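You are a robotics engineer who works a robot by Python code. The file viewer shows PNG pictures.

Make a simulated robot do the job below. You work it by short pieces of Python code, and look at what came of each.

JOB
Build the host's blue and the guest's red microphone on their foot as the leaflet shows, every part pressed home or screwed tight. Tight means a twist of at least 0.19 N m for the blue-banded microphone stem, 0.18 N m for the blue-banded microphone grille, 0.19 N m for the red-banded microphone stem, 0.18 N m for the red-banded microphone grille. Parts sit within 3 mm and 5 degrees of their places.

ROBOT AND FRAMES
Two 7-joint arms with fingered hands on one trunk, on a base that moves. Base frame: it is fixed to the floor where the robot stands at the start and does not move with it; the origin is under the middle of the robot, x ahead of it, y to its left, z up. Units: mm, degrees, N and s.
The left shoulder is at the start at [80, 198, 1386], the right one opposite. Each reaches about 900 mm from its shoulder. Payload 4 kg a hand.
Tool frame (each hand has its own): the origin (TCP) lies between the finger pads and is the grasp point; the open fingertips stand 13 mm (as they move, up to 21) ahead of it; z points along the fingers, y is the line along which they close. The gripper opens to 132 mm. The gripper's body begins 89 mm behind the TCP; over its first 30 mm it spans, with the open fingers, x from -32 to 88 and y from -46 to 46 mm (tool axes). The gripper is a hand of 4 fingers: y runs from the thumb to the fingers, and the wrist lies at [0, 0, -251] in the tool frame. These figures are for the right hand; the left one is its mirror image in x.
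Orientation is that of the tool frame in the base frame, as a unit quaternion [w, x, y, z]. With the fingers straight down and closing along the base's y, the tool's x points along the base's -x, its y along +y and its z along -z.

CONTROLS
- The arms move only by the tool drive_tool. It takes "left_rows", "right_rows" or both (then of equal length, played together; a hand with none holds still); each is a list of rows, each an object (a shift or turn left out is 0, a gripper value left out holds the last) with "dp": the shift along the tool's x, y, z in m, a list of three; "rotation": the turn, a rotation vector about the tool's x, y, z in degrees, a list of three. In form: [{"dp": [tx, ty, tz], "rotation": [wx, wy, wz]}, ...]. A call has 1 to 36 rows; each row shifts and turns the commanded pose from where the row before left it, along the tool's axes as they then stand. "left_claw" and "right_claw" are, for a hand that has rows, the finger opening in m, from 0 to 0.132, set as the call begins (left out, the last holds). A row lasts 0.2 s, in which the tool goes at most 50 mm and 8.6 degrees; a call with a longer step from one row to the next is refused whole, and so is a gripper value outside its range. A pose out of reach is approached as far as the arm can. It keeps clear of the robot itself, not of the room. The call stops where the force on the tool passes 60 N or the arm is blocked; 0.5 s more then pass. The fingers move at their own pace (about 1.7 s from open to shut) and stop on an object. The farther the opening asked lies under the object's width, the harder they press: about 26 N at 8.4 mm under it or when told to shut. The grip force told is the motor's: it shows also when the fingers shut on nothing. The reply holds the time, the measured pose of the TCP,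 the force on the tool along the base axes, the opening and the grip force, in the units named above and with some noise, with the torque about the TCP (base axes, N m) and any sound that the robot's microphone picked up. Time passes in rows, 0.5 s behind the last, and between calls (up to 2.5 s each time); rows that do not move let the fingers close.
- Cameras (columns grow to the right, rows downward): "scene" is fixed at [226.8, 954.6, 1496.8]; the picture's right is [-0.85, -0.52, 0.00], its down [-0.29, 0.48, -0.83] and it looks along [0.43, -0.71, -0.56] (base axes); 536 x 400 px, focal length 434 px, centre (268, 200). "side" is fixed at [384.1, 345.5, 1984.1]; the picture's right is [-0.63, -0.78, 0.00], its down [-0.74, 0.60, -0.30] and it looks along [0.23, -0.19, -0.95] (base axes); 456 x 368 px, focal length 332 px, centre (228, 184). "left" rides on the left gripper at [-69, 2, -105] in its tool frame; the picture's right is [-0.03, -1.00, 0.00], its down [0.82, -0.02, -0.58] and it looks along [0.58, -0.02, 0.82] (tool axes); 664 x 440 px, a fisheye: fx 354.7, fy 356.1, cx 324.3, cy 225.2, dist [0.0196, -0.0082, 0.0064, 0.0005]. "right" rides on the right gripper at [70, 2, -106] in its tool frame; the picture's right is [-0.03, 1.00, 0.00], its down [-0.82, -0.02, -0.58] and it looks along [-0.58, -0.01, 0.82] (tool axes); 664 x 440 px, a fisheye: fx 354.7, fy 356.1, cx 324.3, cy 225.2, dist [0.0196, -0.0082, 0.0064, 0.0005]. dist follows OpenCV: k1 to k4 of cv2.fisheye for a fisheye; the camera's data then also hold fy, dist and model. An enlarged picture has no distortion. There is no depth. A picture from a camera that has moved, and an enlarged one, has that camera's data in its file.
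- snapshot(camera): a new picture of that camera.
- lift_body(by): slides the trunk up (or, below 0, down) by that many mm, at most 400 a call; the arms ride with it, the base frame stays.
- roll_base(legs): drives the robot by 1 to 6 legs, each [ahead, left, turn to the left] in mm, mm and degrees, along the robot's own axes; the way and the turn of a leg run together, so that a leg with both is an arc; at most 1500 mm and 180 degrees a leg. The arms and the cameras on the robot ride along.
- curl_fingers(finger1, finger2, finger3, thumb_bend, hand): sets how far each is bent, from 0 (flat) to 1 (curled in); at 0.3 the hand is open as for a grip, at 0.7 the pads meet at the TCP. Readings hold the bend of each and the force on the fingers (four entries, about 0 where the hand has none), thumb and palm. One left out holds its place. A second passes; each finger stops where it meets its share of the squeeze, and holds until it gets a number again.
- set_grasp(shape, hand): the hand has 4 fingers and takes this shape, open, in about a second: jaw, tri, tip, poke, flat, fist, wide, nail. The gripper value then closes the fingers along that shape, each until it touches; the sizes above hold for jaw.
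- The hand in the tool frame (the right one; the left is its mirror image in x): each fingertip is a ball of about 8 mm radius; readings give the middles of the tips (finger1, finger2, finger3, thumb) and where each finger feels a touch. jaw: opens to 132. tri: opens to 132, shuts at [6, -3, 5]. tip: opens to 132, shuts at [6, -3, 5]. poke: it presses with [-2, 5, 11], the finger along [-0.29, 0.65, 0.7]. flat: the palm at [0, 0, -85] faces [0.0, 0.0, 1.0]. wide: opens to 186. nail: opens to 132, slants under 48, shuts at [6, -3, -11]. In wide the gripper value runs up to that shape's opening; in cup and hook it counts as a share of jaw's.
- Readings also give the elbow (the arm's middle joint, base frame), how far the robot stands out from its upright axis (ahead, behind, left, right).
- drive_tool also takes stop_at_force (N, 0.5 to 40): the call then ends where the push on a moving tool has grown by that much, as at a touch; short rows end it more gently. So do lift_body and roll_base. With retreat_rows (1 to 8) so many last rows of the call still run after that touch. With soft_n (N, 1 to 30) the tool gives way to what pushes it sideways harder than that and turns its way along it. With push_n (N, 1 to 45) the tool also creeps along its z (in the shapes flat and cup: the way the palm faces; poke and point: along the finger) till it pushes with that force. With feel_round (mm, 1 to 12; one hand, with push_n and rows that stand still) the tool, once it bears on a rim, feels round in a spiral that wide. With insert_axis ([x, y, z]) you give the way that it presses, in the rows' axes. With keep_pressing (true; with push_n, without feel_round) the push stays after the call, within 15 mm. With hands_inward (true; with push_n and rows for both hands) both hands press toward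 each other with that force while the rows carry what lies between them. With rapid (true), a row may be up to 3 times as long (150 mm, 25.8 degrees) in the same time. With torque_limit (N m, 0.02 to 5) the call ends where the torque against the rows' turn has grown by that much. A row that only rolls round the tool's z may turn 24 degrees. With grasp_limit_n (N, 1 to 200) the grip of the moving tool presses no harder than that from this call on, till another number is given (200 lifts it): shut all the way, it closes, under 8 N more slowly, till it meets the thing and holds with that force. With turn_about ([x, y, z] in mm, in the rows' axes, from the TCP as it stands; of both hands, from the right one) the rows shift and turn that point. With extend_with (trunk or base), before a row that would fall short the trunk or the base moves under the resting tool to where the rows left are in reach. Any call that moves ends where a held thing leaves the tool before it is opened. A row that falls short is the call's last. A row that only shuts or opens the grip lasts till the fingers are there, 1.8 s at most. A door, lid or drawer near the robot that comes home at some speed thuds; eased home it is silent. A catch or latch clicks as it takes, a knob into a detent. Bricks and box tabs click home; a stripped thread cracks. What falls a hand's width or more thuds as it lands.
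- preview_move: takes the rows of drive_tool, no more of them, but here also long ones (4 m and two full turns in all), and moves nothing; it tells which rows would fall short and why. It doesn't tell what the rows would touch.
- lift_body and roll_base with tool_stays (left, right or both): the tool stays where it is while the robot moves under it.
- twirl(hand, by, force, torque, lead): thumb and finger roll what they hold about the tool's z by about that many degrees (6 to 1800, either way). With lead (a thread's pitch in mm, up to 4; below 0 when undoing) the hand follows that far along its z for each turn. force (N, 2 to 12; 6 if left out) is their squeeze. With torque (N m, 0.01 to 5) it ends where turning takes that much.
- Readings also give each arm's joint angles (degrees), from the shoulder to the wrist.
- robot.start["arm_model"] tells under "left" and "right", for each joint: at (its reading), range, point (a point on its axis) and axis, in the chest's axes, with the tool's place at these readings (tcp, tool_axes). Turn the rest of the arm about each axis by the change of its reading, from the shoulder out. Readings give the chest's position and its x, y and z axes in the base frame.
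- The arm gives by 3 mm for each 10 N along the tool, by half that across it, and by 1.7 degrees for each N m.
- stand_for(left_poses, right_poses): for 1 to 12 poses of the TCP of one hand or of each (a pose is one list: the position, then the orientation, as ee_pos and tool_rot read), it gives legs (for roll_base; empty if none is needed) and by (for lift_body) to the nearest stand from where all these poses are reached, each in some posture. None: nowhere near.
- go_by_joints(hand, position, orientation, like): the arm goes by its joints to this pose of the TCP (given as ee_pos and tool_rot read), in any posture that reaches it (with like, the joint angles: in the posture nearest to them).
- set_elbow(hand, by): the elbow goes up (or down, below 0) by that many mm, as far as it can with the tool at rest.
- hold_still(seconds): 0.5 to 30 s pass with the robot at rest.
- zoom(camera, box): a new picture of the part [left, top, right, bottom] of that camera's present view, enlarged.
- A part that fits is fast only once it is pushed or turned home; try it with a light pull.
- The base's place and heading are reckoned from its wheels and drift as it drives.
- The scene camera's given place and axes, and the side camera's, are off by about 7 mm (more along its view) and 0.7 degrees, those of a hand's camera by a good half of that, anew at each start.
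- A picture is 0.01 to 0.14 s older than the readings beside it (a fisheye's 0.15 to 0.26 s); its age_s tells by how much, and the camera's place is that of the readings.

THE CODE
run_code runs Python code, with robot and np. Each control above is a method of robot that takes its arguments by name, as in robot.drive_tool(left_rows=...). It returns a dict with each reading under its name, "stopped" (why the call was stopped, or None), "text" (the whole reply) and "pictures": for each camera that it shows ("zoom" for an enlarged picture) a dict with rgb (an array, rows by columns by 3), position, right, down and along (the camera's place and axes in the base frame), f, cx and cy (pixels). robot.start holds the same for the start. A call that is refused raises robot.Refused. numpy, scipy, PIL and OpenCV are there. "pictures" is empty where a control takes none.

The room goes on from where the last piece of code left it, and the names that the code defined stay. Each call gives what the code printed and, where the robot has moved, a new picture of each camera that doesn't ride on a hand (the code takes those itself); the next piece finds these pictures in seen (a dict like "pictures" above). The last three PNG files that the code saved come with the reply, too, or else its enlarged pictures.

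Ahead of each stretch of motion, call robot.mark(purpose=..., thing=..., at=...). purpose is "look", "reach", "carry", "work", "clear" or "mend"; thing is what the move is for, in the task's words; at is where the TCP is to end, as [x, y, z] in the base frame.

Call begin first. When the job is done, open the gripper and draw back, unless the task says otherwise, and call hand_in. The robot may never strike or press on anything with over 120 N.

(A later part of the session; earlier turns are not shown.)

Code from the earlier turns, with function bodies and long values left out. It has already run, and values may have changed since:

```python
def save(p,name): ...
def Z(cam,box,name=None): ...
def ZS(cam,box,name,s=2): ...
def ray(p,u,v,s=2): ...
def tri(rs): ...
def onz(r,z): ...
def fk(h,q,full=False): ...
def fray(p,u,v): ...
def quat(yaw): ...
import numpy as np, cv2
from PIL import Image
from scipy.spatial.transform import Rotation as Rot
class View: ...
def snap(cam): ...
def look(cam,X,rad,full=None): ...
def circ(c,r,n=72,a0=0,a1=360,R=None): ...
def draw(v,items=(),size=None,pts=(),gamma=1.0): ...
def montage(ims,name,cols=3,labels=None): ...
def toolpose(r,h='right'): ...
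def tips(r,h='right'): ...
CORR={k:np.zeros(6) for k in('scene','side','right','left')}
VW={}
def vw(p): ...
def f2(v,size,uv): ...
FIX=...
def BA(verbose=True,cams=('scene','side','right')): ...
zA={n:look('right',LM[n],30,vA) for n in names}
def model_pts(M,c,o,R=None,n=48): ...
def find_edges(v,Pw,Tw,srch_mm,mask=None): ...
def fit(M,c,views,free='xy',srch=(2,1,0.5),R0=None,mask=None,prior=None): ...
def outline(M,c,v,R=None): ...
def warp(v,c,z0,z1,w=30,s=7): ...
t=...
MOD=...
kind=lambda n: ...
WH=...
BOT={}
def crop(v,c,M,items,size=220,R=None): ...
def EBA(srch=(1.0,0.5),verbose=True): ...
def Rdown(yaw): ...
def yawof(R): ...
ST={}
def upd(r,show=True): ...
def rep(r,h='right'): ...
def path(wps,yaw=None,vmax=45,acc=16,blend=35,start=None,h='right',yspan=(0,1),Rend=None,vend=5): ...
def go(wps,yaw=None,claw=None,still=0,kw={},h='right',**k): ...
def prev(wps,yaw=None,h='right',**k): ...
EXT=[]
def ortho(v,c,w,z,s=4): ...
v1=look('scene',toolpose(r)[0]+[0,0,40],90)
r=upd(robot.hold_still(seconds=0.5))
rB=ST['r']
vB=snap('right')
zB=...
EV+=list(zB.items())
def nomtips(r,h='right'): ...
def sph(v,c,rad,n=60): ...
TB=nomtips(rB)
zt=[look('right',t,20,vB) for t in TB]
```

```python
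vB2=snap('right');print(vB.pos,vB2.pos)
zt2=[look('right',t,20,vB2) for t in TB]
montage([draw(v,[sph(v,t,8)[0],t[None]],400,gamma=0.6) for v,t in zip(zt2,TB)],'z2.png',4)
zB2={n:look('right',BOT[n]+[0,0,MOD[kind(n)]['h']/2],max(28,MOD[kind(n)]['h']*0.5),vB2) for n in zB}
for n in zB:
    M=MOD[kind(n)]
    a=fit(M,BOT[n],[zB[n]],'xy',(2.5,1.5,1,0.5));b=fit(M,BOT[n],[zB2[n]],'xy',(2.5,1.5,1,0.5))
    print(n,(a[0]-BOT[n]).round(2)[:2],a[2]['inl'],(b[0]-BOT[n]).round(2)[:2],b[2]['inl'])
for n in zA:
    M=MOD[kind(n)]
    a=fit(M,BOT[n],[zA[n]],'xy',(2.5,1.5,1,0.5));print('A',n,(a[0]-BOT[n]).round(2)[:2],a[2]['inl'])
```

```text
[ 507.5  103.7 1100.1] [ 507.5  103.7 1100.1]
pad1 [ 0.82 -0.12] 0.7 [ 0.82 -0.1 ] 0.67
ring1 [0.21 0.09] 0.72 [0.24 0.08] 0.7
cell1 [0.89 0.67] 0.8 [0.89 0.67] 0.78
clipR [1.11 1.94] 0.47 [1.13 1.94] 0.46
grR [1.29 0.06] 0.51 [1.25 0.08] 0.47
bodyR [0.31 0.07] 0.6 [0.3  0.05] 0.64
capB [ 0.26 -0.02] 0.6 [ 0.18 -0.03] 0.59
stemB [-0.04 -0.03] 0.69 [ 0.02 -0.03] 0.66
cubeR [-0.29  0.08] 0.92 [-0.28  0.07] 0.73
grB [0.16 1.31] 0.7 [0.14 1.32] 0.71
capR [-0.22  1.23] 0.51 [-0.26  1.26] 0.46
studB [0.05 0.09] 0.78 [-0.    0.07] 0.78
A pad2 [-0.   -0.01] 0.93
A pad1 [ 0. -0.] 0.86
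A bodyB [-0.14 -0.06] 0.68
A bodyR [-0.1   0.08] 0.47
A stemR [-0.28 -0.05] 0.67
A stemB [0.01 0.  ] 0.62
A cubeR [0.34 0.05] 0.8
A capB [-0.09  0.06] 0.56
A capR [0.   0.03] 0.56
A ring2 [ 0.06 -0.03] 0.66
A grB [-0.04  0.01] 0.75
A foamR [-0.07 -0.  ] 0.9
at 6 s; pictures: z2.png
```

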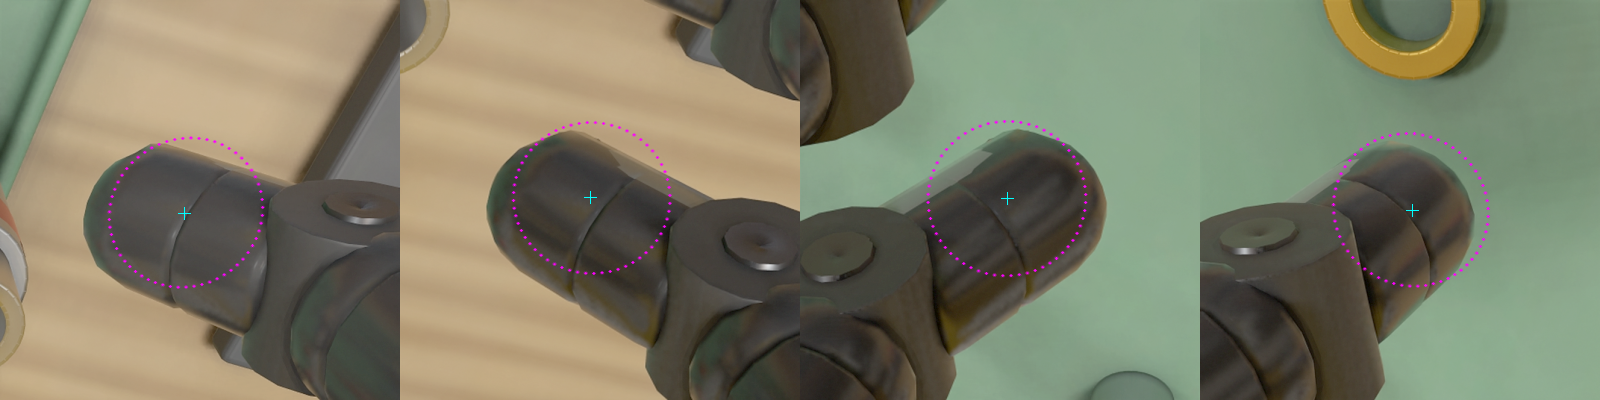

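```python
lib4=r'''
ED=[];PP={}
def _pose(s,c=None):
    c=CORR[s.cam]+PP.get(getattr(s,'pid',None),0) if c is None else c
    return s.pos+s.R@c[:3], s.R@Rot.from_rotvec(np.radians(c[3:6])).as_matrix()
View.pose=_pose
def add_obs(n,v,pid=None,srch=(2.5,1.5,0.8,0.5),mask=None,minin=0.3):
    v.pid=pid
    c,R,inf=fit(MOD[kind(n)],BOT[n],[v],'xy',srch,mask=mask)
    _,P,e,nn,w,ppm,_=inf['data'][0];r=((v.proj(c+P)-e)*nn).sum(1)/ppm;ok=np.abs(r)<0.45
    if inf['inl']>=minin and ok.sum()>8:
        ED.append((n,v,P[ok],e[ok],nn[ok],w[ok],ppm,(0.3 if v.cam!='right' else 0.2)*np.sqrt(max(ok.sum(),20)/6)))
    return (c-BOT[n]).round(2)[:2].tolist(),inf['inl']
def EBA(verbose=1):
    cams=('scene','side','right');names=sorted({d[0] for d in ED});pids=sorted({d[1].pid for d in ED if d[1].pid})
    sig={'scene':[9]*3+[0.7]*3,'side':[9]*3+[0.7]*3,'right':[4,4,4,.4,.4,.4]}
    ci={c:6*i for i,c in enumerate(cams)};ni={n:18+3*i for i,n in enumerate(names)};o=18+3*len(names);pi={p:o+6*i for i,p in enumerate(pids)}
    x=np.concatenate([CORR[c] for c in cams]+[BOT[n] for n in names]+[PP.get(p,np.zeros(6)) for p in pids])
    mat=[n for n in names if kind(n) in('pad','ring','stem','body','cube','gr','foam','cap','clip') and n[-1] in '12BR']
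    def rd(d,x):
        n,v,P,e,nn,w,ppm,sg=d;c=x[ci[v.cam]:ci[v.cam]+6]
        if v.pid: c=c+x[pi[v.pid]:pi[v.pid]+6]
        return ((v.proj(x[ni[n]:ni[n]+3]+P,c)-e)*nn).sum(1)/ppm
    def rp(x):
        zs=np.array([x[ni[n]+2] for n in mat])
        out=[(v.proj(X,x[ci[v.cam]:ci[v.cam]+6])[0]-uv)/s for X,v,uv,s in FIX]+[x[ci[c]:ci[c]+6]/sig[c] for c in cams]+[(zs-zs.mean())/0.5]
        out+=[x[pi[p]:pi[p]+6]/[.4,.4,.4,.1,.1,.1] for p in pids]
        out+=[np.atleast_1d(f(lambda n:x[ni[n]:ni[n]+3],zs.mean())) for f in EXT]
        return np.concatenate(out)
    I=np.eye(len(x))
    for it in range(6):
        Hs=np.zeros((len(x),len(x)));g=np.zeros(len(x));meds=[]
        for d in ED:
            r=rd(d,x);idx=list(range(ci[d[1].cam],ci[d[1].cam]+6))+list(range(ni[d[0]],ni[d[0]]+3))+(list(range(pi[d[1].pid],pi[d[1].pid]+6)) if d[1].pid else [])
            J=np.array([(rd(d,x+1e-3*I[k])-r)/1e-3 for k in idx]).T
            W=d[5]**2/(1+(r/(1.5 if it<3 else 0.5))**2)/d[7]**2
            Hs[np.ix_(idx,idx)]+=J.T@(J*W[:,None]);g[idx]+=J.T@(W*r);meds.append(np.median(np.abs(r)))
        r=rp(x);J=np.array([(rp(x+1e-3*I[k])-r)/1e-3 for k in range(len(x))]).T
        Hs+=J.T@J;g+=J.T@r;x=x-np.linalg.solve(Hs+1e-6*I,g)
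    for c in cams: CORR[c]=x[ci[c]:ci[c]+6].copy()
    for n in names: BOT[n]=x[ni[n]:ni[n]+3].copy()
    for p in pids: PP[p]=x[pi[p]:pi[p]+6].copy()
    sd=np.sqrt(np.diag(np.linalg.inv(Hs)))
    if verbose:
        for c in cams: print(c,CORR[c].round(2),sd[ci[c]:ci[c]+6].round(2))
        print({p:PP[p].round(2).tolist() for p in pids[-4:]})
        print('median',np.median(meds).round(2),'bad',[(d[0],d[1].cam,d[1].pid,float(round(m,2))) for d,m in zip(ED,meds) if m>0.3])
        print({n:BOT[n].round(1).tolist() for n in names} if verbose>1 else '', 'mat z',np.mean([BOT[n][2] for n in mat]).round(2))
'''
exec(lib4);open('lib.py','a').write(lib4)
for n,ks in WH.items():
    for k in ks: add_obs(n,VW[k],None,(1.5,0.8,0.5))
for n,v in zA.items(): add_obs(n,v,'A')
for n,v in zB2.items(): add_obs(n,v,'B')
FIX=[[X,v,uv,s*2] for X,v,uv,s in FIX]
EBA(2)
```

```text
scene [ 2.81 -5.41 -0.18 -0.08 -0.64  0.24] [3.42 1.67 1.58 0.05 0.18 0.13]
side [-9.96  2.56  7.09  0.43 -0.67 -0.3 ] [2.15 1.93 1.92 0.08 0.1  0.2 ]
right [-2.95  2.95 -3.79  0.51 -0.29  0.43] [1.21 1.05 1.64 0.09 0.14 0.18]
{'A': [-0.3, -0.18, 0.67, 0.06, 0.01, 0.02], 'B': [0.16, 0.08, -0.74, -0.01, -0.04, 0.01]}
median 0.11 bad []
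{'bodyB': [770.7, 40.6, 808.2], 'bodyR': [607.2, 147.1, 808.3], 'capB': [674.6, 139.2, 808.8], 'capR': [872.7, -228.9, 808.9], 'cell1': [530.5, -8.6, 808.3], 'cell2': [521.5, -87.2, 808.5], 'clipB': [521.5, -218.2, 808.0], 'clipR': [533.9, -153.7, 807.9], 'cubeB': [609.7, -238.8, 808.4], 'cubeR': [869.7, 72.2, 808.0], 'foamB': [722.3, -245.6, 808.5], 'foamR': [782.7, -37.0, 808.4], 'grB': [796.4, -237.8, 808.6], 'grR': [607.4, -100.7, 808.4], 'pad1': [533.6, 142.9, 808.6], 'pad2': [783.3, -149.7, 808.4], 'ring1': [594.0, 43.0, 808.7], 'ring2': [863.9, -164.1, 808.5], 'stemB': [812.0, 108.0, 808.4], 'stemR': [700.4, 4.1, 808.4], 'studB': [622.2, 454.9, 818.1], 'studR': [604.9, 308.0, 819.4]} mat z 808.42
at 6 s; pictures: none, as the robot has not moved
```

```python
def gop(wps,yaw=None,claw=None,still=0,kw={},h='right',**k):
    t=robot.preview_move(**{h+'_rows':path(wps,yaw,h=h,**k)})['text']
    if not t.startswith('every row'):
        print('NOT MOVED:',t);raise RuntimeError('reach')
    return go(wps,yaw,claw,still,kw,h,**k)
def fmask(r,h='right',rad=13):
    """mask of model points whose line of sight is free of the fingers"""
    p,R=toolpose(r,h);segs=[]
    for t in np.array(r[h+'_fingertips']):
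        s=np.sign(t[1]);y=abs(t[1]);x=18*np.sign(t[0])
        pts=[(x,s*y,t[2],10),(x,s*(y+13-0.15*y),t[2]-17,rad+1),(x,s*(38+0.4*y),-45,rad+3),(x,s*(35+0.2*y),-90,rad+3)]
        for a,b in zip(pts[:-1],pts[1:]):
            for u in np.linspace(0,1,8): segs.append(np.array(a)*(1-u)+np.array(b)*u)
    S=np.array(segs);Cn=p+S[:,:3]@R.T;rr=S[:,3]
    def m(v,Pw):
        o=v.pose()[0];D=Pw-o;L=np.linalg.norm(D,axis=1);D=D/L[:,None];t=(Cn-o)@D.T
        d2=((Cn-o)**2).sum(1)[:,None]-t**2
        return ~((d2<rr[:,None]**2)&(t<L[None,:])).any(0)
    return m
def see(n,c=None,cams=('right',),free='xy',M=None,srch=(2.5,1.5,0.8,0.5),R0=None,prior=None,extra=None,rad=None):
    M=M or MOD[kind(n)];c=BOT[n] if c is None else np.array(c,float);fm=fmask(ST['r'])
    mk=fm if extra is None else (lambda v,P:fm(v,P)&extra(v,P))
    vs=[look(k,c+[0,0,M['h']/2],rad or max(max(r for r,_ in M['circ'])+10,M['h']*0.6)) for k in cams]
    c2,R,inf=fit(M,c,vs,free,srch,R0,mk,prior)
    print('see',n,cams,c2.round(2),'d',(c2-c).round(2),'tilt',inf['tilt'],'med',inf['med'],'inl',inf['inl'])
    for v in vs:
        O=outline(M,c2,v,R);IMS.append(crop(v,c2,M,[O[mk(v,O)]],330));LABS.append(n)
    return c2,R,vs
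IMS=[];LABS=[]
def show(name='z1.png'):
    if IMS: montage(IMS,name,4,LABS)
    IMS.clear();LABS.clear()
c=BOT['pad1']
r=gop([[c[0]+3,c[1]-2,950],[c[0],c[1]-0.5,852]],yaw=-7,claw=38,still=2)
c2,_,vs=see('pad1');show()
vC=snap('right');Image.fromarray(draw(vC,[],600)).save('z2.png');print(r['right_fingertips'])
```

```text
t 8.4 p [533.5 143.5 851.4] yaw -6.7 tilt 0.1 F [0.8, 0.2, 0.0] T [-0.04, -0.01, 0.05] w 38.3 g 0.0 ff [0.1, 0.1, 0.0, 0.0, 0.0, 0.1] J7 80.0 chest 1383.1 | stop: None
    left_mean force: [-0.35, -0.02, 0.11] / right_mean force: [0.26, -0.09, -0.09] / right joints allow a turn about the tool's z of: [90.0, -140.0]
see pad1 ('right',) [534.49 143.42 808.63] d [0.91 0.55 0.  ] tilt [0. 0.] med 0.06 inl 0.08
[[17.6, 27.3, 4.7], [-17.3, 26.6, 5.2], [-18.5, -26.9, 4.8], [17.4, -27.1, 5.5]]
at 9 s; pictures: scene, side, z1.png, z2.png
```

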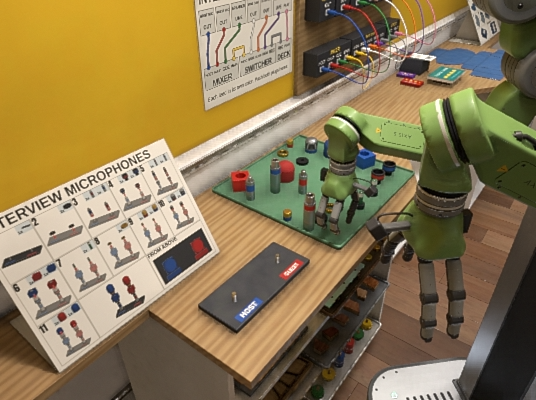

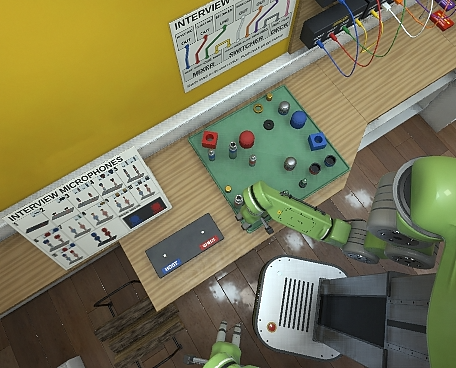

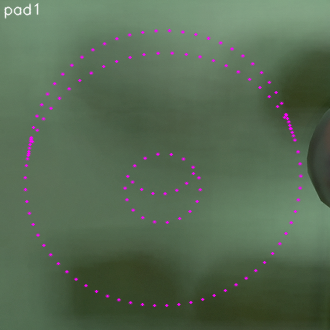

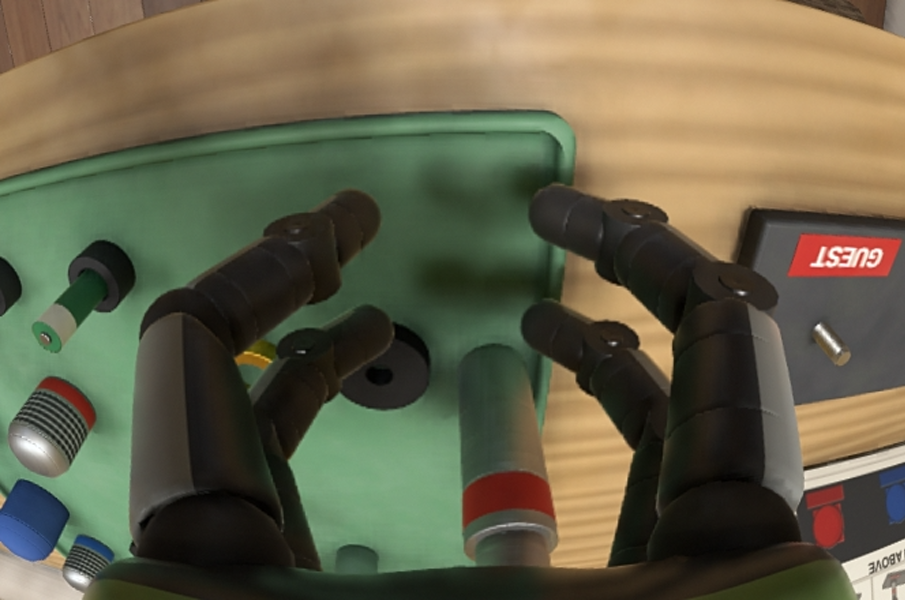

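```python
print(ST['r']['text'])
a=look('scene',[570,110,830],110);b=look('side',[570,110,830],120);c_=look('right',[600,105,815],60)
montage([draw(a,[],600),draw(b,[],600)],'z1.png');Image.fromarray(draw(c_,[],600)).save('z2.png')
print(vC.onz(np.array([385,372])*440/600,818))
Image.fromarray(draw(look('scene',[690,-50,830],260),[],800)).save('z3.png')
```

```text
t: 8.4
left_ee_pos: [276.6, 464.7, 1039.4]
left_tool_rot: [0.0, -0.343, 0.939, 0.001]
left_ft_force: [0.0, -0.9, 0.3]
left_mean force: [-0.35, -0.02, 0.11]
left_wrist_torque: [0.01, -0.01, -0.01]
left_width: 131.9
left_grasp_force: 0.1
left_shape: jaw
left_bend: [0.3, 0.3, 0.3, 0.3]
left_finger forces: [0.1, 0.0, 0.0, 0.0, 0.0, 0.0]
left_fingertips: [[-18.4, 74.2, 5.4], [17.9, 73.3, 4.9], [18.0, -74.2, 4.1], [-17.8, -73.8, 4.7]]
left_joint angles: [-7.2, -59.2, 96.2, 80.1, 109.1, 160.3, -153.7]
left_elbow: [36.8, 311.7, 1181.7]
right_ee_pos: [533.5, 143.5, 851.4]
right_tool_rot: [0.001, 0.058, 0.998, 0.0]
right_ft_force: [0.8, 0.2, 0.0]
right_mean force: [0.26, -0.09, -0.09]
right_wrist_torque: [-0.04, -0.01, 0.05]
right_width: 38.3
right_grasp_force: 0.0
right_shape: tip
right_bend: [0.58, 0.58, 0.59, 0.59]
right_finger forces: [0.1, 0.1, 0.0, 0.0, 0.0, 0.1]
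right_fingertips: [[17.6, 27.3, 4.7], [-17.3, 26.6, 5.2], [-18.5, -26.9, 4.8], [17.4, -27.1, 5.5]]
right_joint angles: [11.3, -32.2, 36.1, 98.1, 134.5, 127.5, 80.0]
right_elbow: [265.8, -4.5, 1075.9]
right joints allow a turn about the tool's z of: [90.0, -140.0]
trunk travel left (down, up): [-795.0, 45.0]
robot x, y, heading: [110.8, 113.7, 40.0]
stands out: [447.0, 275.0, 275.0, 314.0]
chest position: [113.4, 113.6, 1383.1]
chest axes: [[0.7644, 0.6447, -0.0007], [-0.6447, 0.7644, 0.0001], [0.0006, 0.0004, 1.0]]
[[593.31553536 104.45547043 818.        ]]
at 9 s; pictures: z1.png, z2.png, z3.png
```

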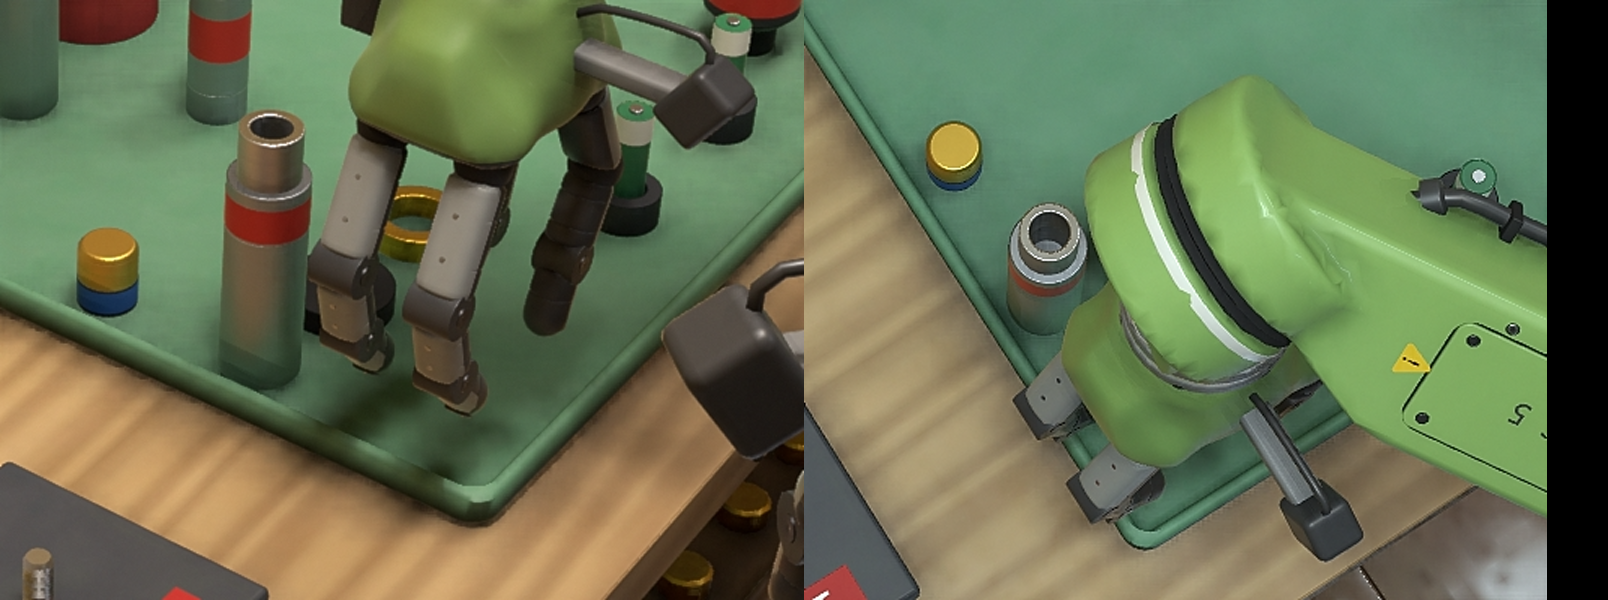

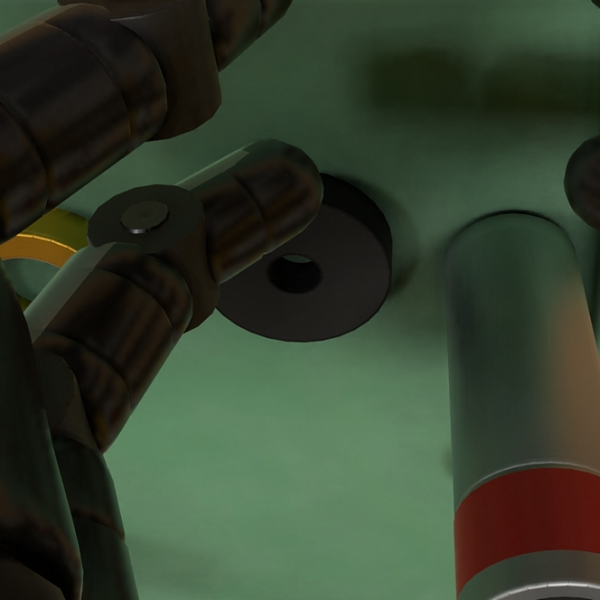

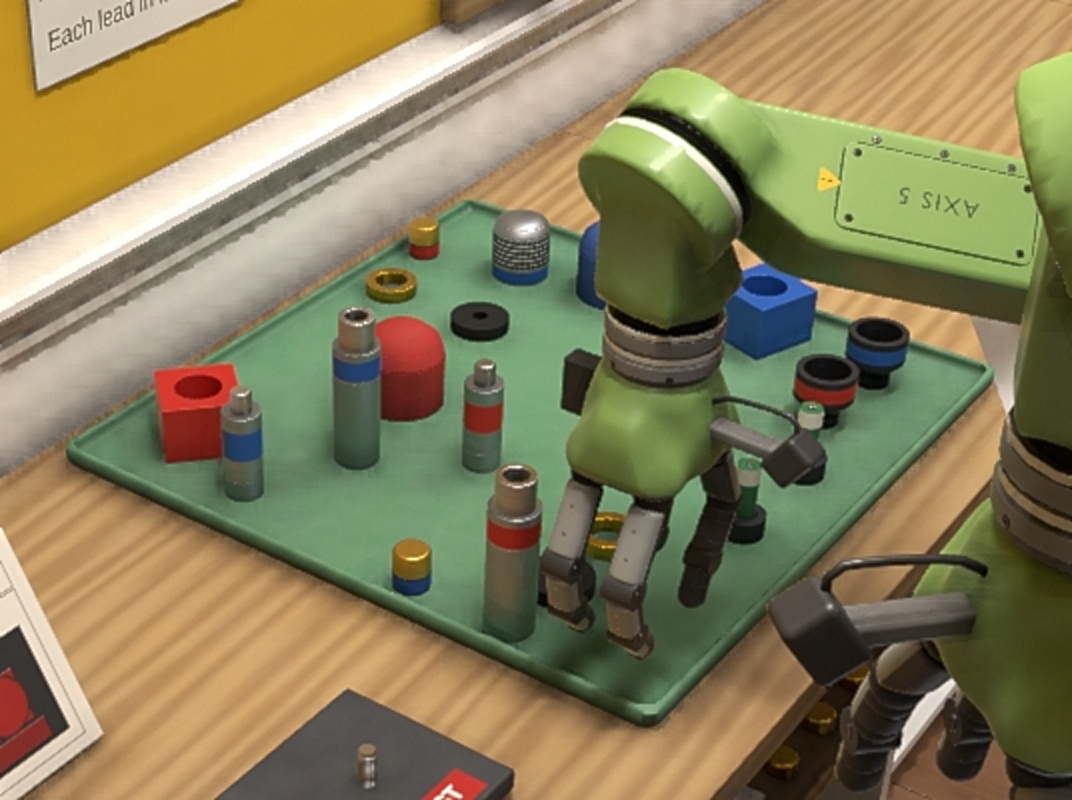

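```python
BOT['pad3']=np.array([593.3,104.5,808.5]);GONE={'pad1'}
c2,_,vs=see('pad3',cams=('right',));BOT['pad3']=c2
for n in ['bodyR','cell1','grR','studR']: see(n)
show()
for n in BOT:
    if n in GONE or n=='pad3':continue
    M=MOD[kind(n)];v=look('scene',BOT[n]+[0,0,M['h']/2],max(35,M['h']*.6));c,R,inf=fit(M,BOT[n],[v],'xy');print(n,(c-BOT[n]).round(1)[:2],inf['inl'],end=' | ')
lib5=r'''
def hand_spheres(w):
    y=w/2+8;S=[]
    for x in(18,-18):
        for s in(1,-1):
            pts=np.array([(x,s*y,5,8.5),(x,s*(y+22-0.25*y),-13,11.5),(x,s*(46+0.35*y),-45,13),(x,s*36,-89,13)])
            for a,b in zip(pts[:-1],pts[1:]):
                for u in np.linspace(0,1,7): S.append(a*(1-u)+b*u)
    for x in np.linspace(-27,27,5):
        for yy in np.linspace(-38,38,6):
            for z in(-93,-110,-130): S.append((x,yy,z,8))
    S+=[(70,2,-106,20),(75,2,-118,20),(50,2,-122,12),(-45,0,-150,22)]
    return np.array(S,float)
def obstacles(skip=()):
    O=[]
    for n,c in BOT.items():
        if n in GONE or n in skip: continue
        M=MOD[kind(n)];segs=M['seg']+M.get('occ',[])
        if kind(n)=='cube': segs=[(0,33,0,40)]
        if kind(n) in('gr','foam'): segs=segs+[(0,segs[0][1]*0.6,0,M['h'])]
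        for ri,ro,z0,z1 in segs: O.append((n,c[0],c[1],ro,c[2]+z0,c[2]+z1))
    return O
def poses_of(rows,start=None,sub=4):
    p,R=start or toolpose(ST['r']);out=[(p,R)]
    for row in rows:
        d=R@np.array(row['dp'])*1000;rv=np.radians(row.get('rotation',[0,0,0]))
        for u in np.linspace(0,1,sub+1)[1:]: out.append((p+d*u,R@Rot.from_rotvec(rv*u).as_matrix()))
        p,R=out[-1]
    return out
def clearance(poses,ws,skip=(),held=None,top=3):
    O=obstacles(skip);A=np.array([o[1:] for o in O]);best={}
    for w in np.atleast_1d(ws):
        S=hand_spheres(w)
        if held is not None: S=np.vstack([S,held])
        for p,R in poses:
            Cn=p+S[:,:3]@R.T;dr=np.hypot(Cn[:,None,0]-A[:,0],Cn[:,None,1]-A[:,1])-A[:,2]
            dz=np.maximum(A[:,3]-Cn[:,None,2],Cn[:,None,2]-A[:,4])
            d=(np.hypot(np.maximum(dr,0),np.maximum(dz,0))+np.minimum(np.maximum(dr,dz),0)-S[:,3:4]).min(0)
            for o,x in zip(O,d): best[o[0]]=min(best.get(o[0],1e9),x)
    return [(k,round(float(v),1)) for k,v in sorted(best.items(),key=lambda kv:kv[1])[:top]]
def tcp_for(c,z,yaw,off):
    """TCP that puts the tool point (off,0) over c"""
    return np.array([c[0],c[1],z])-Rdown(yaw)[:,0]*off
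'''
exec(lib5);open('lib.py','a').write(lib5)
print()
for yaw in (72,80,88,96,104):
    print(yaw,clearance([(tcp_for(BOT['pad3'],821.5,yaw,-18),Rdown(yaw))],[34,50],skip=['pad3']))
t=tcp_for(BOT['pad3'],850,88,-18)
for wp in ([[545,80,875],t],[[548,70,880],t]):
    print(clearance(poses_of(path(wp,88,yspan=(0,0.85))),[38,52]));prev(wp,88,yspan=(0,0.85))
```

```text
see pad3 ('right',) [594.59 101.77 808.5 ] d [ 1.29 -2.73  0.  ] tilt [0. 0.] med 0.03 inl 0.39
see bodyR ('right',) [606.08 147.7  808.31] d [-1.07  0.64  0.  ] tilt [0. 0.] med 0.11 inl 0.53
see cell1 ('right',) [529.7   -5.7  808.27] d [-0.79  2.88  0.  ] tilt [0. 0.] med 0.08 inl 0.57
see grR ('right',) [606.95 -98.39 808.35] d [-0.43  2.35  0.  ] tilt [0. 0.] med 0.06 inl 0.47
Traceback (most recent call last):
  File "code24", line 3, in <module>
    for n in ['bodyR','cell1','grR','studR']: see(n)
                                              ~~~^^^
  File "code22", line 24, in see
    c2,R,inf=fit(M,c,vs,free,srch,R0,mk,prior)
             ~~~^^^^^^^^^^^^^^^^^^^^^^^^^^^^^^
ValueError: need at least one array to concatenate
at 9 s; pictures: 128_zoom.png, 130_zoom.png, 132_zoom.png
```

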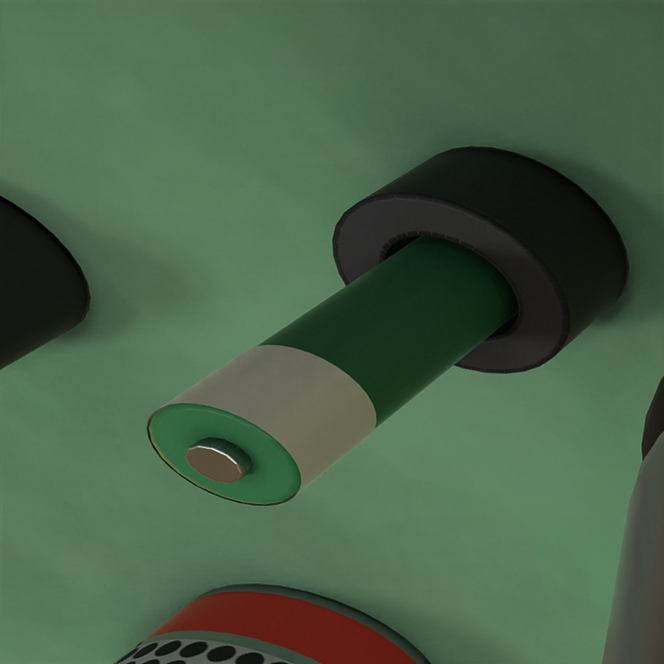

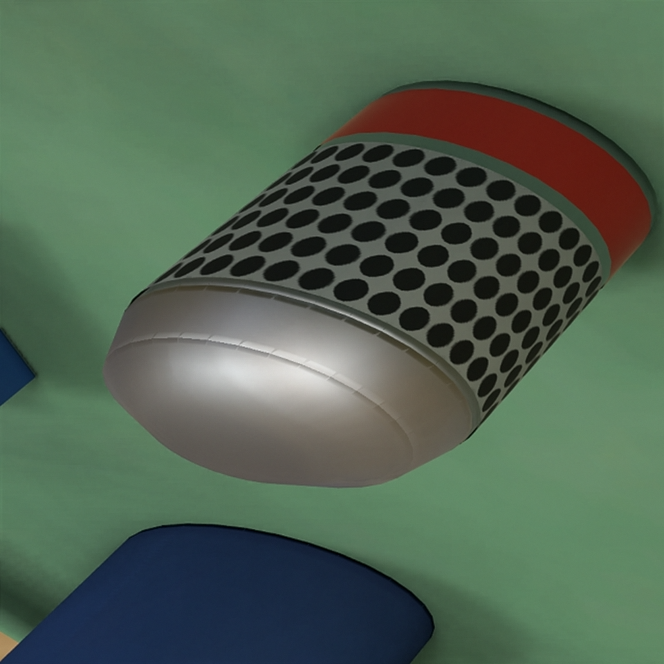

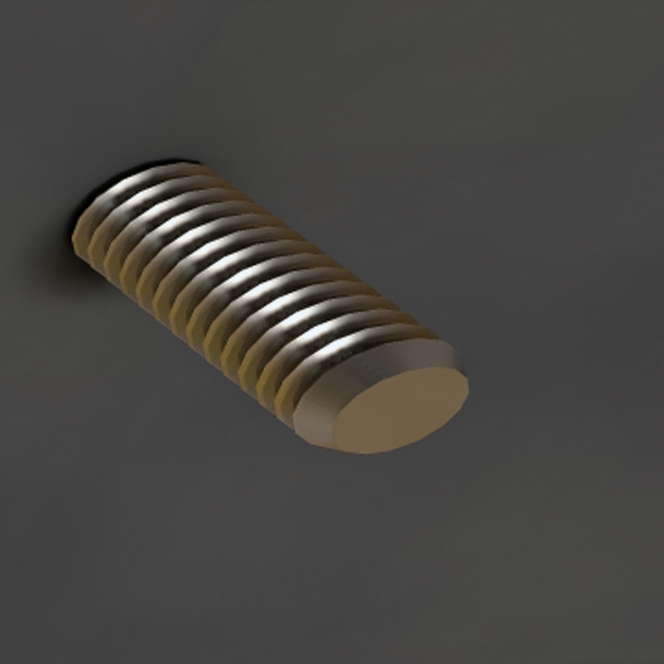

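```python
IMS.clear();LABS.clear()
MOD['stud']=dict(seg=[(0,4.9,0,20.3)],occ=[(0,4.0,20.3,21.9)],circ=[(3.8,22)],h=22)
def calib(names,pid,mask=None,srch=(3.5,2,0.8,0.5),cam='right'):
    full=snap(cam)
    for n in names:
        M=MOD[kind(n)];v=look(cam,BOT[n]+[0,0,M['h']/2],max(max(r for r,_ in M['circ'])+10,M['h']*0.6),full)
        try: print(n,add_obs(n,v,pid if cam=='right' else None,srch,mask,0.25),end=' | ')
        except ValueError: print(n,'hidden',end=' | ');continue
        CAL.append((n,v))
    print()
CAL=[]
def calshow(name='z1.png'):
    montage([crop(v,BOT[n],MOD[kind(n)],[outline(MOD[kind(n)],BOT[n],v)],250) for n,v in CAL],name,6,[n for n,v in CAL]);CAL.clear()
calib(['bodyR','cell1','grR','studR','foamB','grB'],'C');calib(['pad3'],'C',fmask(ST['r']))
ED[:]=[d for d in ED if not (kind(d[0])=='stud' and d[1].cam!='right')]
for n in('studB','studR'):
    for k in 'EF': print(add_obs(n,VW[k],None,(1.5,0.8,0.5),minin=0.15))
EBA(2);calshow()
for n in BOT:
    if n in GONE or n=='pad3':continue
    M=MOD[kind(n)];v=look('scene',BOT[n]+[0,0,M['h']/2],max(35,M['h']*.6));c,R,inf=fit(M,BOT[n],[v],'xy');print(n,(c-BOT[n]).round(1)[:2],inf['inl'],end=' | ')
lib5=r'''
def hand_spheres(w):
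    y=w/2+8;S=[]
    for x in(18,-18):
        for s in(1,-1):
            pts=np.array([(x,s*y,5,8.5),(x,s*(y+22-0.25*y),-13,11.5),(x,s*(46+0.35*y),-45,13),(x,s*36,-89,13)])
            for a,b in zip(pts[:-1],pts[1:]):
                for u in np.linspace(0,1,7): S.append(a*(1-u)+b*u)
    for x in np.linspace(-27,27,5):
        for yy in np.linspace(-38,38,6):
            for z in(-93,-110,-130): S.append((x,yy,z,8))
    S+=[(70,2,-106,20),(75,2,-118,20),(50,2,-122,12),(-45,0,-150,22)]
    return np.array(S,float)
def obstacles(skip=()):
    O=[]
    for n,c in BOT.items():
        if n in GONE or n in skip: continue
        M=MOD[kind(n)];segs=M['seg']+M.get('occ',[])
        if kind(n)=='cube': segs=[(0,33,0,40)]
        if kind(n) in('gr','foam'): segs=segs+[(0,segs[0][1]*0.6,0,M['h'])]
        for ri,ro,z0,z1 in segs: O.append((n,c[0],c[1],ro,c[2]+z0,c[2]+z1))
    return O
def poses_of(rows,start=None,sub=4):
    p,R=start or toolpose(ST['r']);out=[(p,R)]
    for row in rows:
        d=R@np.array(row['dp'])*1000;rv=np.radians(row.get('rotation',[0,0,0]))
        for u in np.linspace(0,1,sub+1)[1:]: out.append((p+d*u,R@Rot.from_rotvec(rv*u).as_matrix()))
        p,R=out[-1]
    return out
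def clearance(poses,ws,skip=(),held=None,top=3):
    O=obstacles(skip);A=np.array([o[1:] for o in O]);best={}
    for w in np.atleast_1d(ws):
        S=hand_spheres(w)
        if held is not None: S=np.vstack([S,held])
        for p,R in poses:
            Cn=p+S[:,:3]@R.T;dr=np.hypot(Cn[:,None,0]-A[:,0],Cn[:,None,1]-A[:,1])-A[:,2]
            dz=np.maximum(A[:,3]-Cn[:,None,2],Cn[:,None,2]-A[:,4])
            d=(np.hypot(np.maximum(dr,0),np.maximum(dz,0))+np.minimum(np.maximum(dr,dz),0)-S[:,3:4]).min(0)
            for o,x in zip(O,d): best[o[0]]=min(best.get(o[0],1e9),x)
    return [(k,round(float(v),1)) for k,v in sorted(best.items(),key=lambda kv:kv[1])[:top]]
def tcp_for(c,z,yaw,off):
    """TCP that puts the tool point (off,0) over c"""
    return np.array([c[0],c[1],z])-Rdown(yaw)[:,0]*off
'''
exec(lib5);open('lib.py','a').write(lib5)
print()
for yaw in (72,80,88,96,104):
    print(yaw,clearance([(tcp_for(BOT['pad3'],821.5,yaw,-18),Rdown(yaw))],[34,50],skip=['pad3']))
t=tcp_for(BOT['pad3'],850,88,-18)
for wp in ([[545,80,875],t],[[548,70,880],t]):
    print(clearance(poses_of(path(wp,88,yspan=(0,0.85))),[38,52]));prev(wp,88,yspan=(0,0.85))
p,R=toolpose(ST['r']);S=hand_spheres(38);v=look('scene',p+[0,0,50],110)
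Image.fromarray(draw(v,[sph(v,p+R@s[:3],s[3],14)[0] for s in S[:84:3]],700)).save('z2.png')
```

```text
bodyR ([-1.04, 0.65], 0.55) | cell1 ([-0.77, 2.91], 0.57) | grR ([-0.43, 2.21], 0.83) | studR ([2.34, 1.25], 0.55) | foamB ([-0.28, 1.55], 0.6) | grB ([0.04, 1.12], 0.53) | 
pad3 ([0.05, 0.03], 0.39) | 
([0.14, -0.19], 0.48)
([-0.1, -0.1], 0.48)
([-0.17, -0.08], 0.8)
([0.57, 0.05], 0.36)
scene [ 2.03 -5.02  0.15 -0.07 -0.62  0.29] [3.21 1.6  1.46 0.04 0.18 0.13]
side [-9.5   1.5   7.3   0.4  -0.71 -0.26] [1.97 1.77 1.85 0.08 0.1  0.2 ]
right [-3.22  3.19 -3.56  0.55 -0.31  0.43] [1.03 1.   1.54 0.07 0.14 0.18]
{'A': [-0.35, -0.39, 0.94, 0.01, 0.02, 0.04], 'B': [0.36, -0.02, -0.46, -0.06, -0.03, 0.03], 'C': [-0.16, 0.32, -0.53, 0.1, -0.04, -0.05]}
median 0.11 bad [('studR', 'scene', None, 0.51)]
{'bodyB': [771.1, 40.6, 807.8], 'bodyR': [607.6, 147.1, 807.8], 'capB': [675.1, 139.3, 808.4], 'capR': [872.9, -228.8, 808.6], 'cell1': [530.9, -8.9, 807.1], 'cell2': [521.9, -87.3, 807.8], 'clipB': [521.8, -218.1, 807.5], 'clipR': [534.3, -153.8, 807.4], 'cubeB': [610.0, -238.7, 807.9], 'cubeR': [870.2, 72.1, 807.7], 'foamB': [722.5, -245.4, 808.4], 'foamR': [783.1, -37.1, 808.0], 'grB': [796.6, -237.7, 808.4], 'grR': [607.7, -100.7, 807.8], 'pad1': [534.1, 143.0, 808.2], 'pad2': [783.6, -149.7, 808.1], 'pad3': [595.1, 101.1, 808.1], 'ring1': [594.5, 43.0, 808.2], 'ring2': [864.2, -164.1, 808.2], 'stemB': [812.5, 108.0, 808.1], 'stemR': [700.9, 4.0, 808.0], 'studB': [622.8, 454.9, 817.8], 'studR': [606.1, 307.7, 819.4]} mat z 808.03
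stemB [0.1 0. ] 0.51 | stemR [ 0. -0.] 0.63 | bodyB [0.  0.2] 0.53 | pad2 [-0.1  0.1] 0.5 | cubeR [-0.1  0.1] 0.73 | bodyR [0. 0.] 0.59 | capB [-0.   0.1] 0.36 | ring1 [-0.2  0.1] 0.24 | cell1 [ 0.3 -0.6] 0.41 | cell2 [-0.3  0.2] 0.36 | clipR [-0.2  0.1] 0.51 | clipB [-0.1  0.5] 0.46 | cubeB [-0.  0.] 0.65 | studB [ 0.1 -0. ] 0.68 | studR [-1.   0.6] 0.84 | capR [-0.2  0.3] 0.47 | ring2 [-0.4  0.7] 0.44 | grB [-0.   0.1] 0.46 | foamB [-0.   0.1] 0.32 | foamR [-0.4  0.6] 0.37 | grR [ 0.5 -0.3] 0.14 | 
72 [('ring1', -6.2), ('bodyR', 19.7), ('capB', 40.5)]
80 [('ring1', -0.7), ('bodyR', 19.3), ('capB', 34.2)]
88 [('ring1', 5.2), ('bodyR', 18.2), ('capB', 28.4)]
96 [('ring1', 1.3), ('bodyR', 16.5), ('capB', 23.6)]
104 [('ring1', -4.4), ('bodyR', 13.3), ('capB', 19.9)]
[('pad3', 19.1), ('ring1', 22.3), ('bodyR', 25.0)]
every row is in reach
right fingertips at the last pose, as now bent (base frame): [[566.0, 64.0, 846.0], [568.0, 100.0, 846.0], [622.0, 98.0, 846.0], [620.0, 62.0, 846.0]]
[('pad3', 19.1), ('ring1', 22.3), ('bodyR', 25.7)]
every row is in reach
right fingertips at the last pose, as now bent (base frame): [[567.0, 64.0, 846.0], [568.0, 100.0, 846.0], [622.0, 98.0, 846.0], [621.0, 62.0, 846.0]]
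at 9 s; pictures: scene, side, z1.png, z2.png
```

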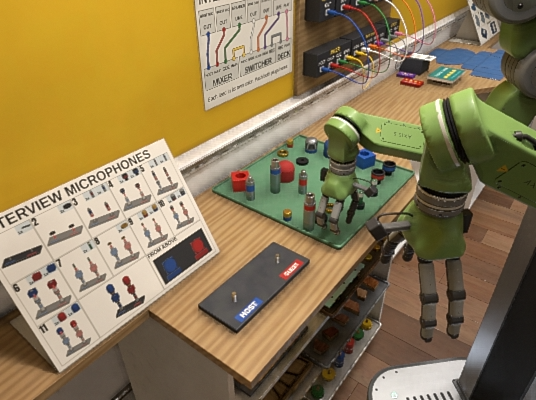

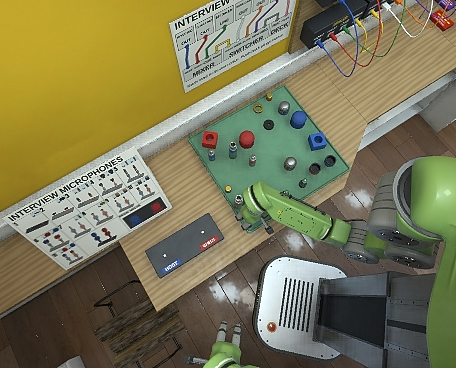

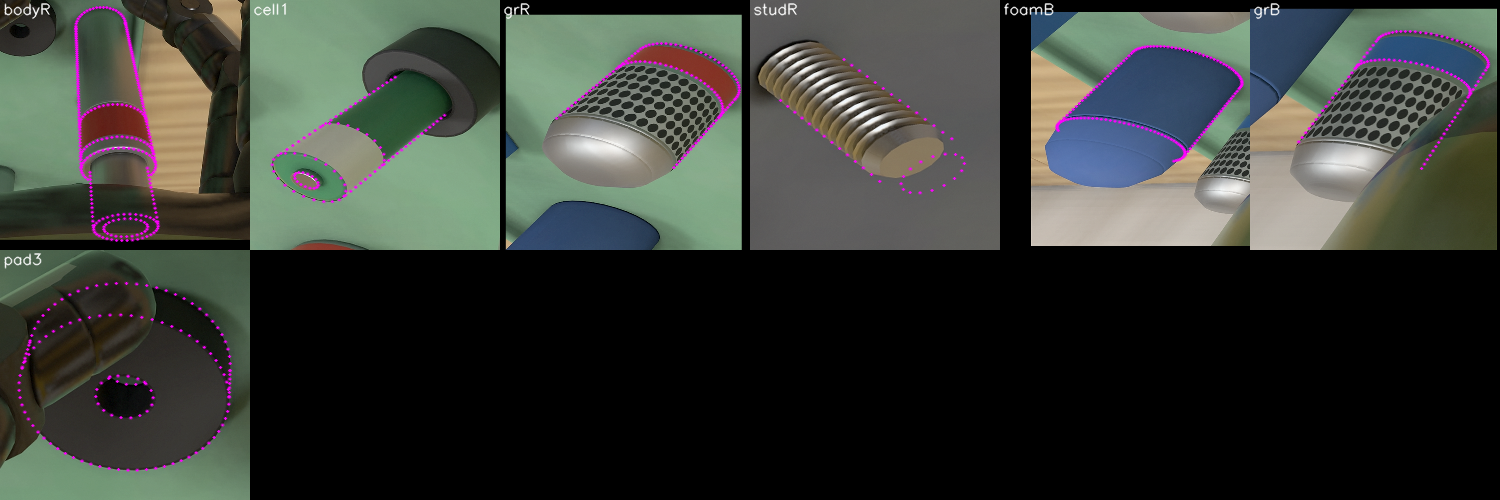

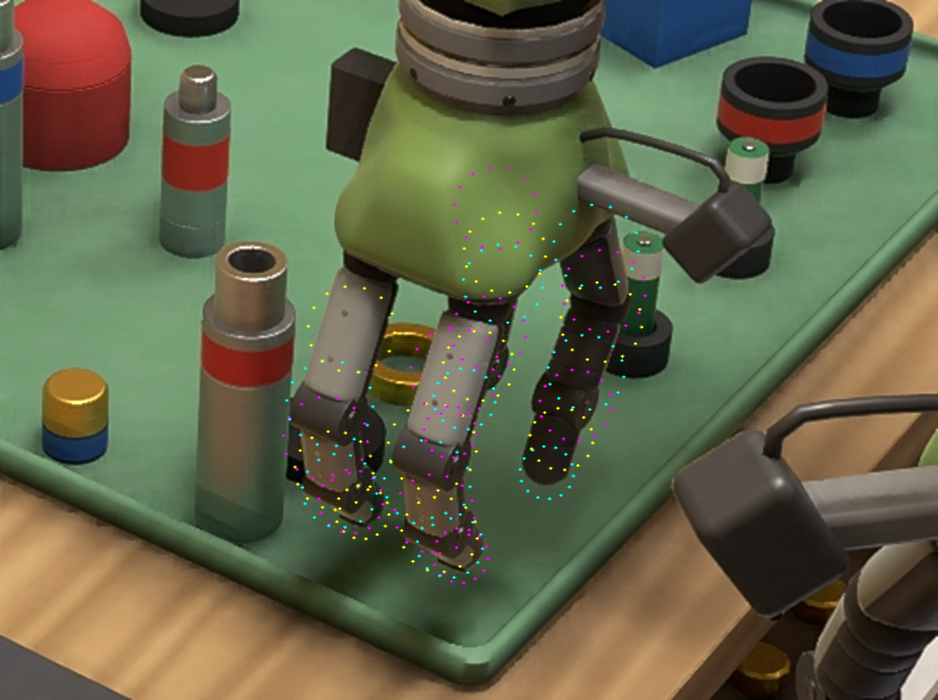

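```python
ED[:]=[d for d in ED if not (d[0]=='studR' and d[1].cam=='right')]
EXT.append(lambda B,zm:(B('studR')[2]-B('studB')[2])/0.2)
EBA(0)
t=tcp_for(BOT['pad3'],850,90,-18)
robot.mark(purpose='reach',thing='black washer for the guest stud',at=[t[0],t[1],822])
r=gop([[552,88,868],t],yaw=90,claw=52,still=2,yspan=(0,0.85))
c2,_,vs=see('pad3');show()
Image.fromarray(draw(snap('right'),[],600)).save('z2.png');print(BOT['studR'],BOT['studB'])
```

```text
t 13.1 p [594.   82.4 850.9] yaw 89.8 tilt 0.0 F [0.4, 0.4, 0.2] T [0.0, -0.01, 0.02] w 51.4 g 0.0 ff [0.0, 0.0, 0.0, 0.0, 0.0, 0.0] J7 -29.4 chest 1383.1 | stop: None
    left_mean force: [-0.38, -0.07, 0.27] / right_mean force: [-0.31, -0.01, 0.06] / right joints allow a turn about the tool's z of: [210.0, -140.0]
see pad3 ('right',) [597.36 101.4  808.11] d [1.96 0.08 0.  ] tilt [0. 0.] med 0.08 inl 0.14
[605.38758041 308.38978682 818.0631012 ] [622.78112234 455.21857777 817.90068487]
at 13 s; pictures: scene, side, z1.png, z2.png
```

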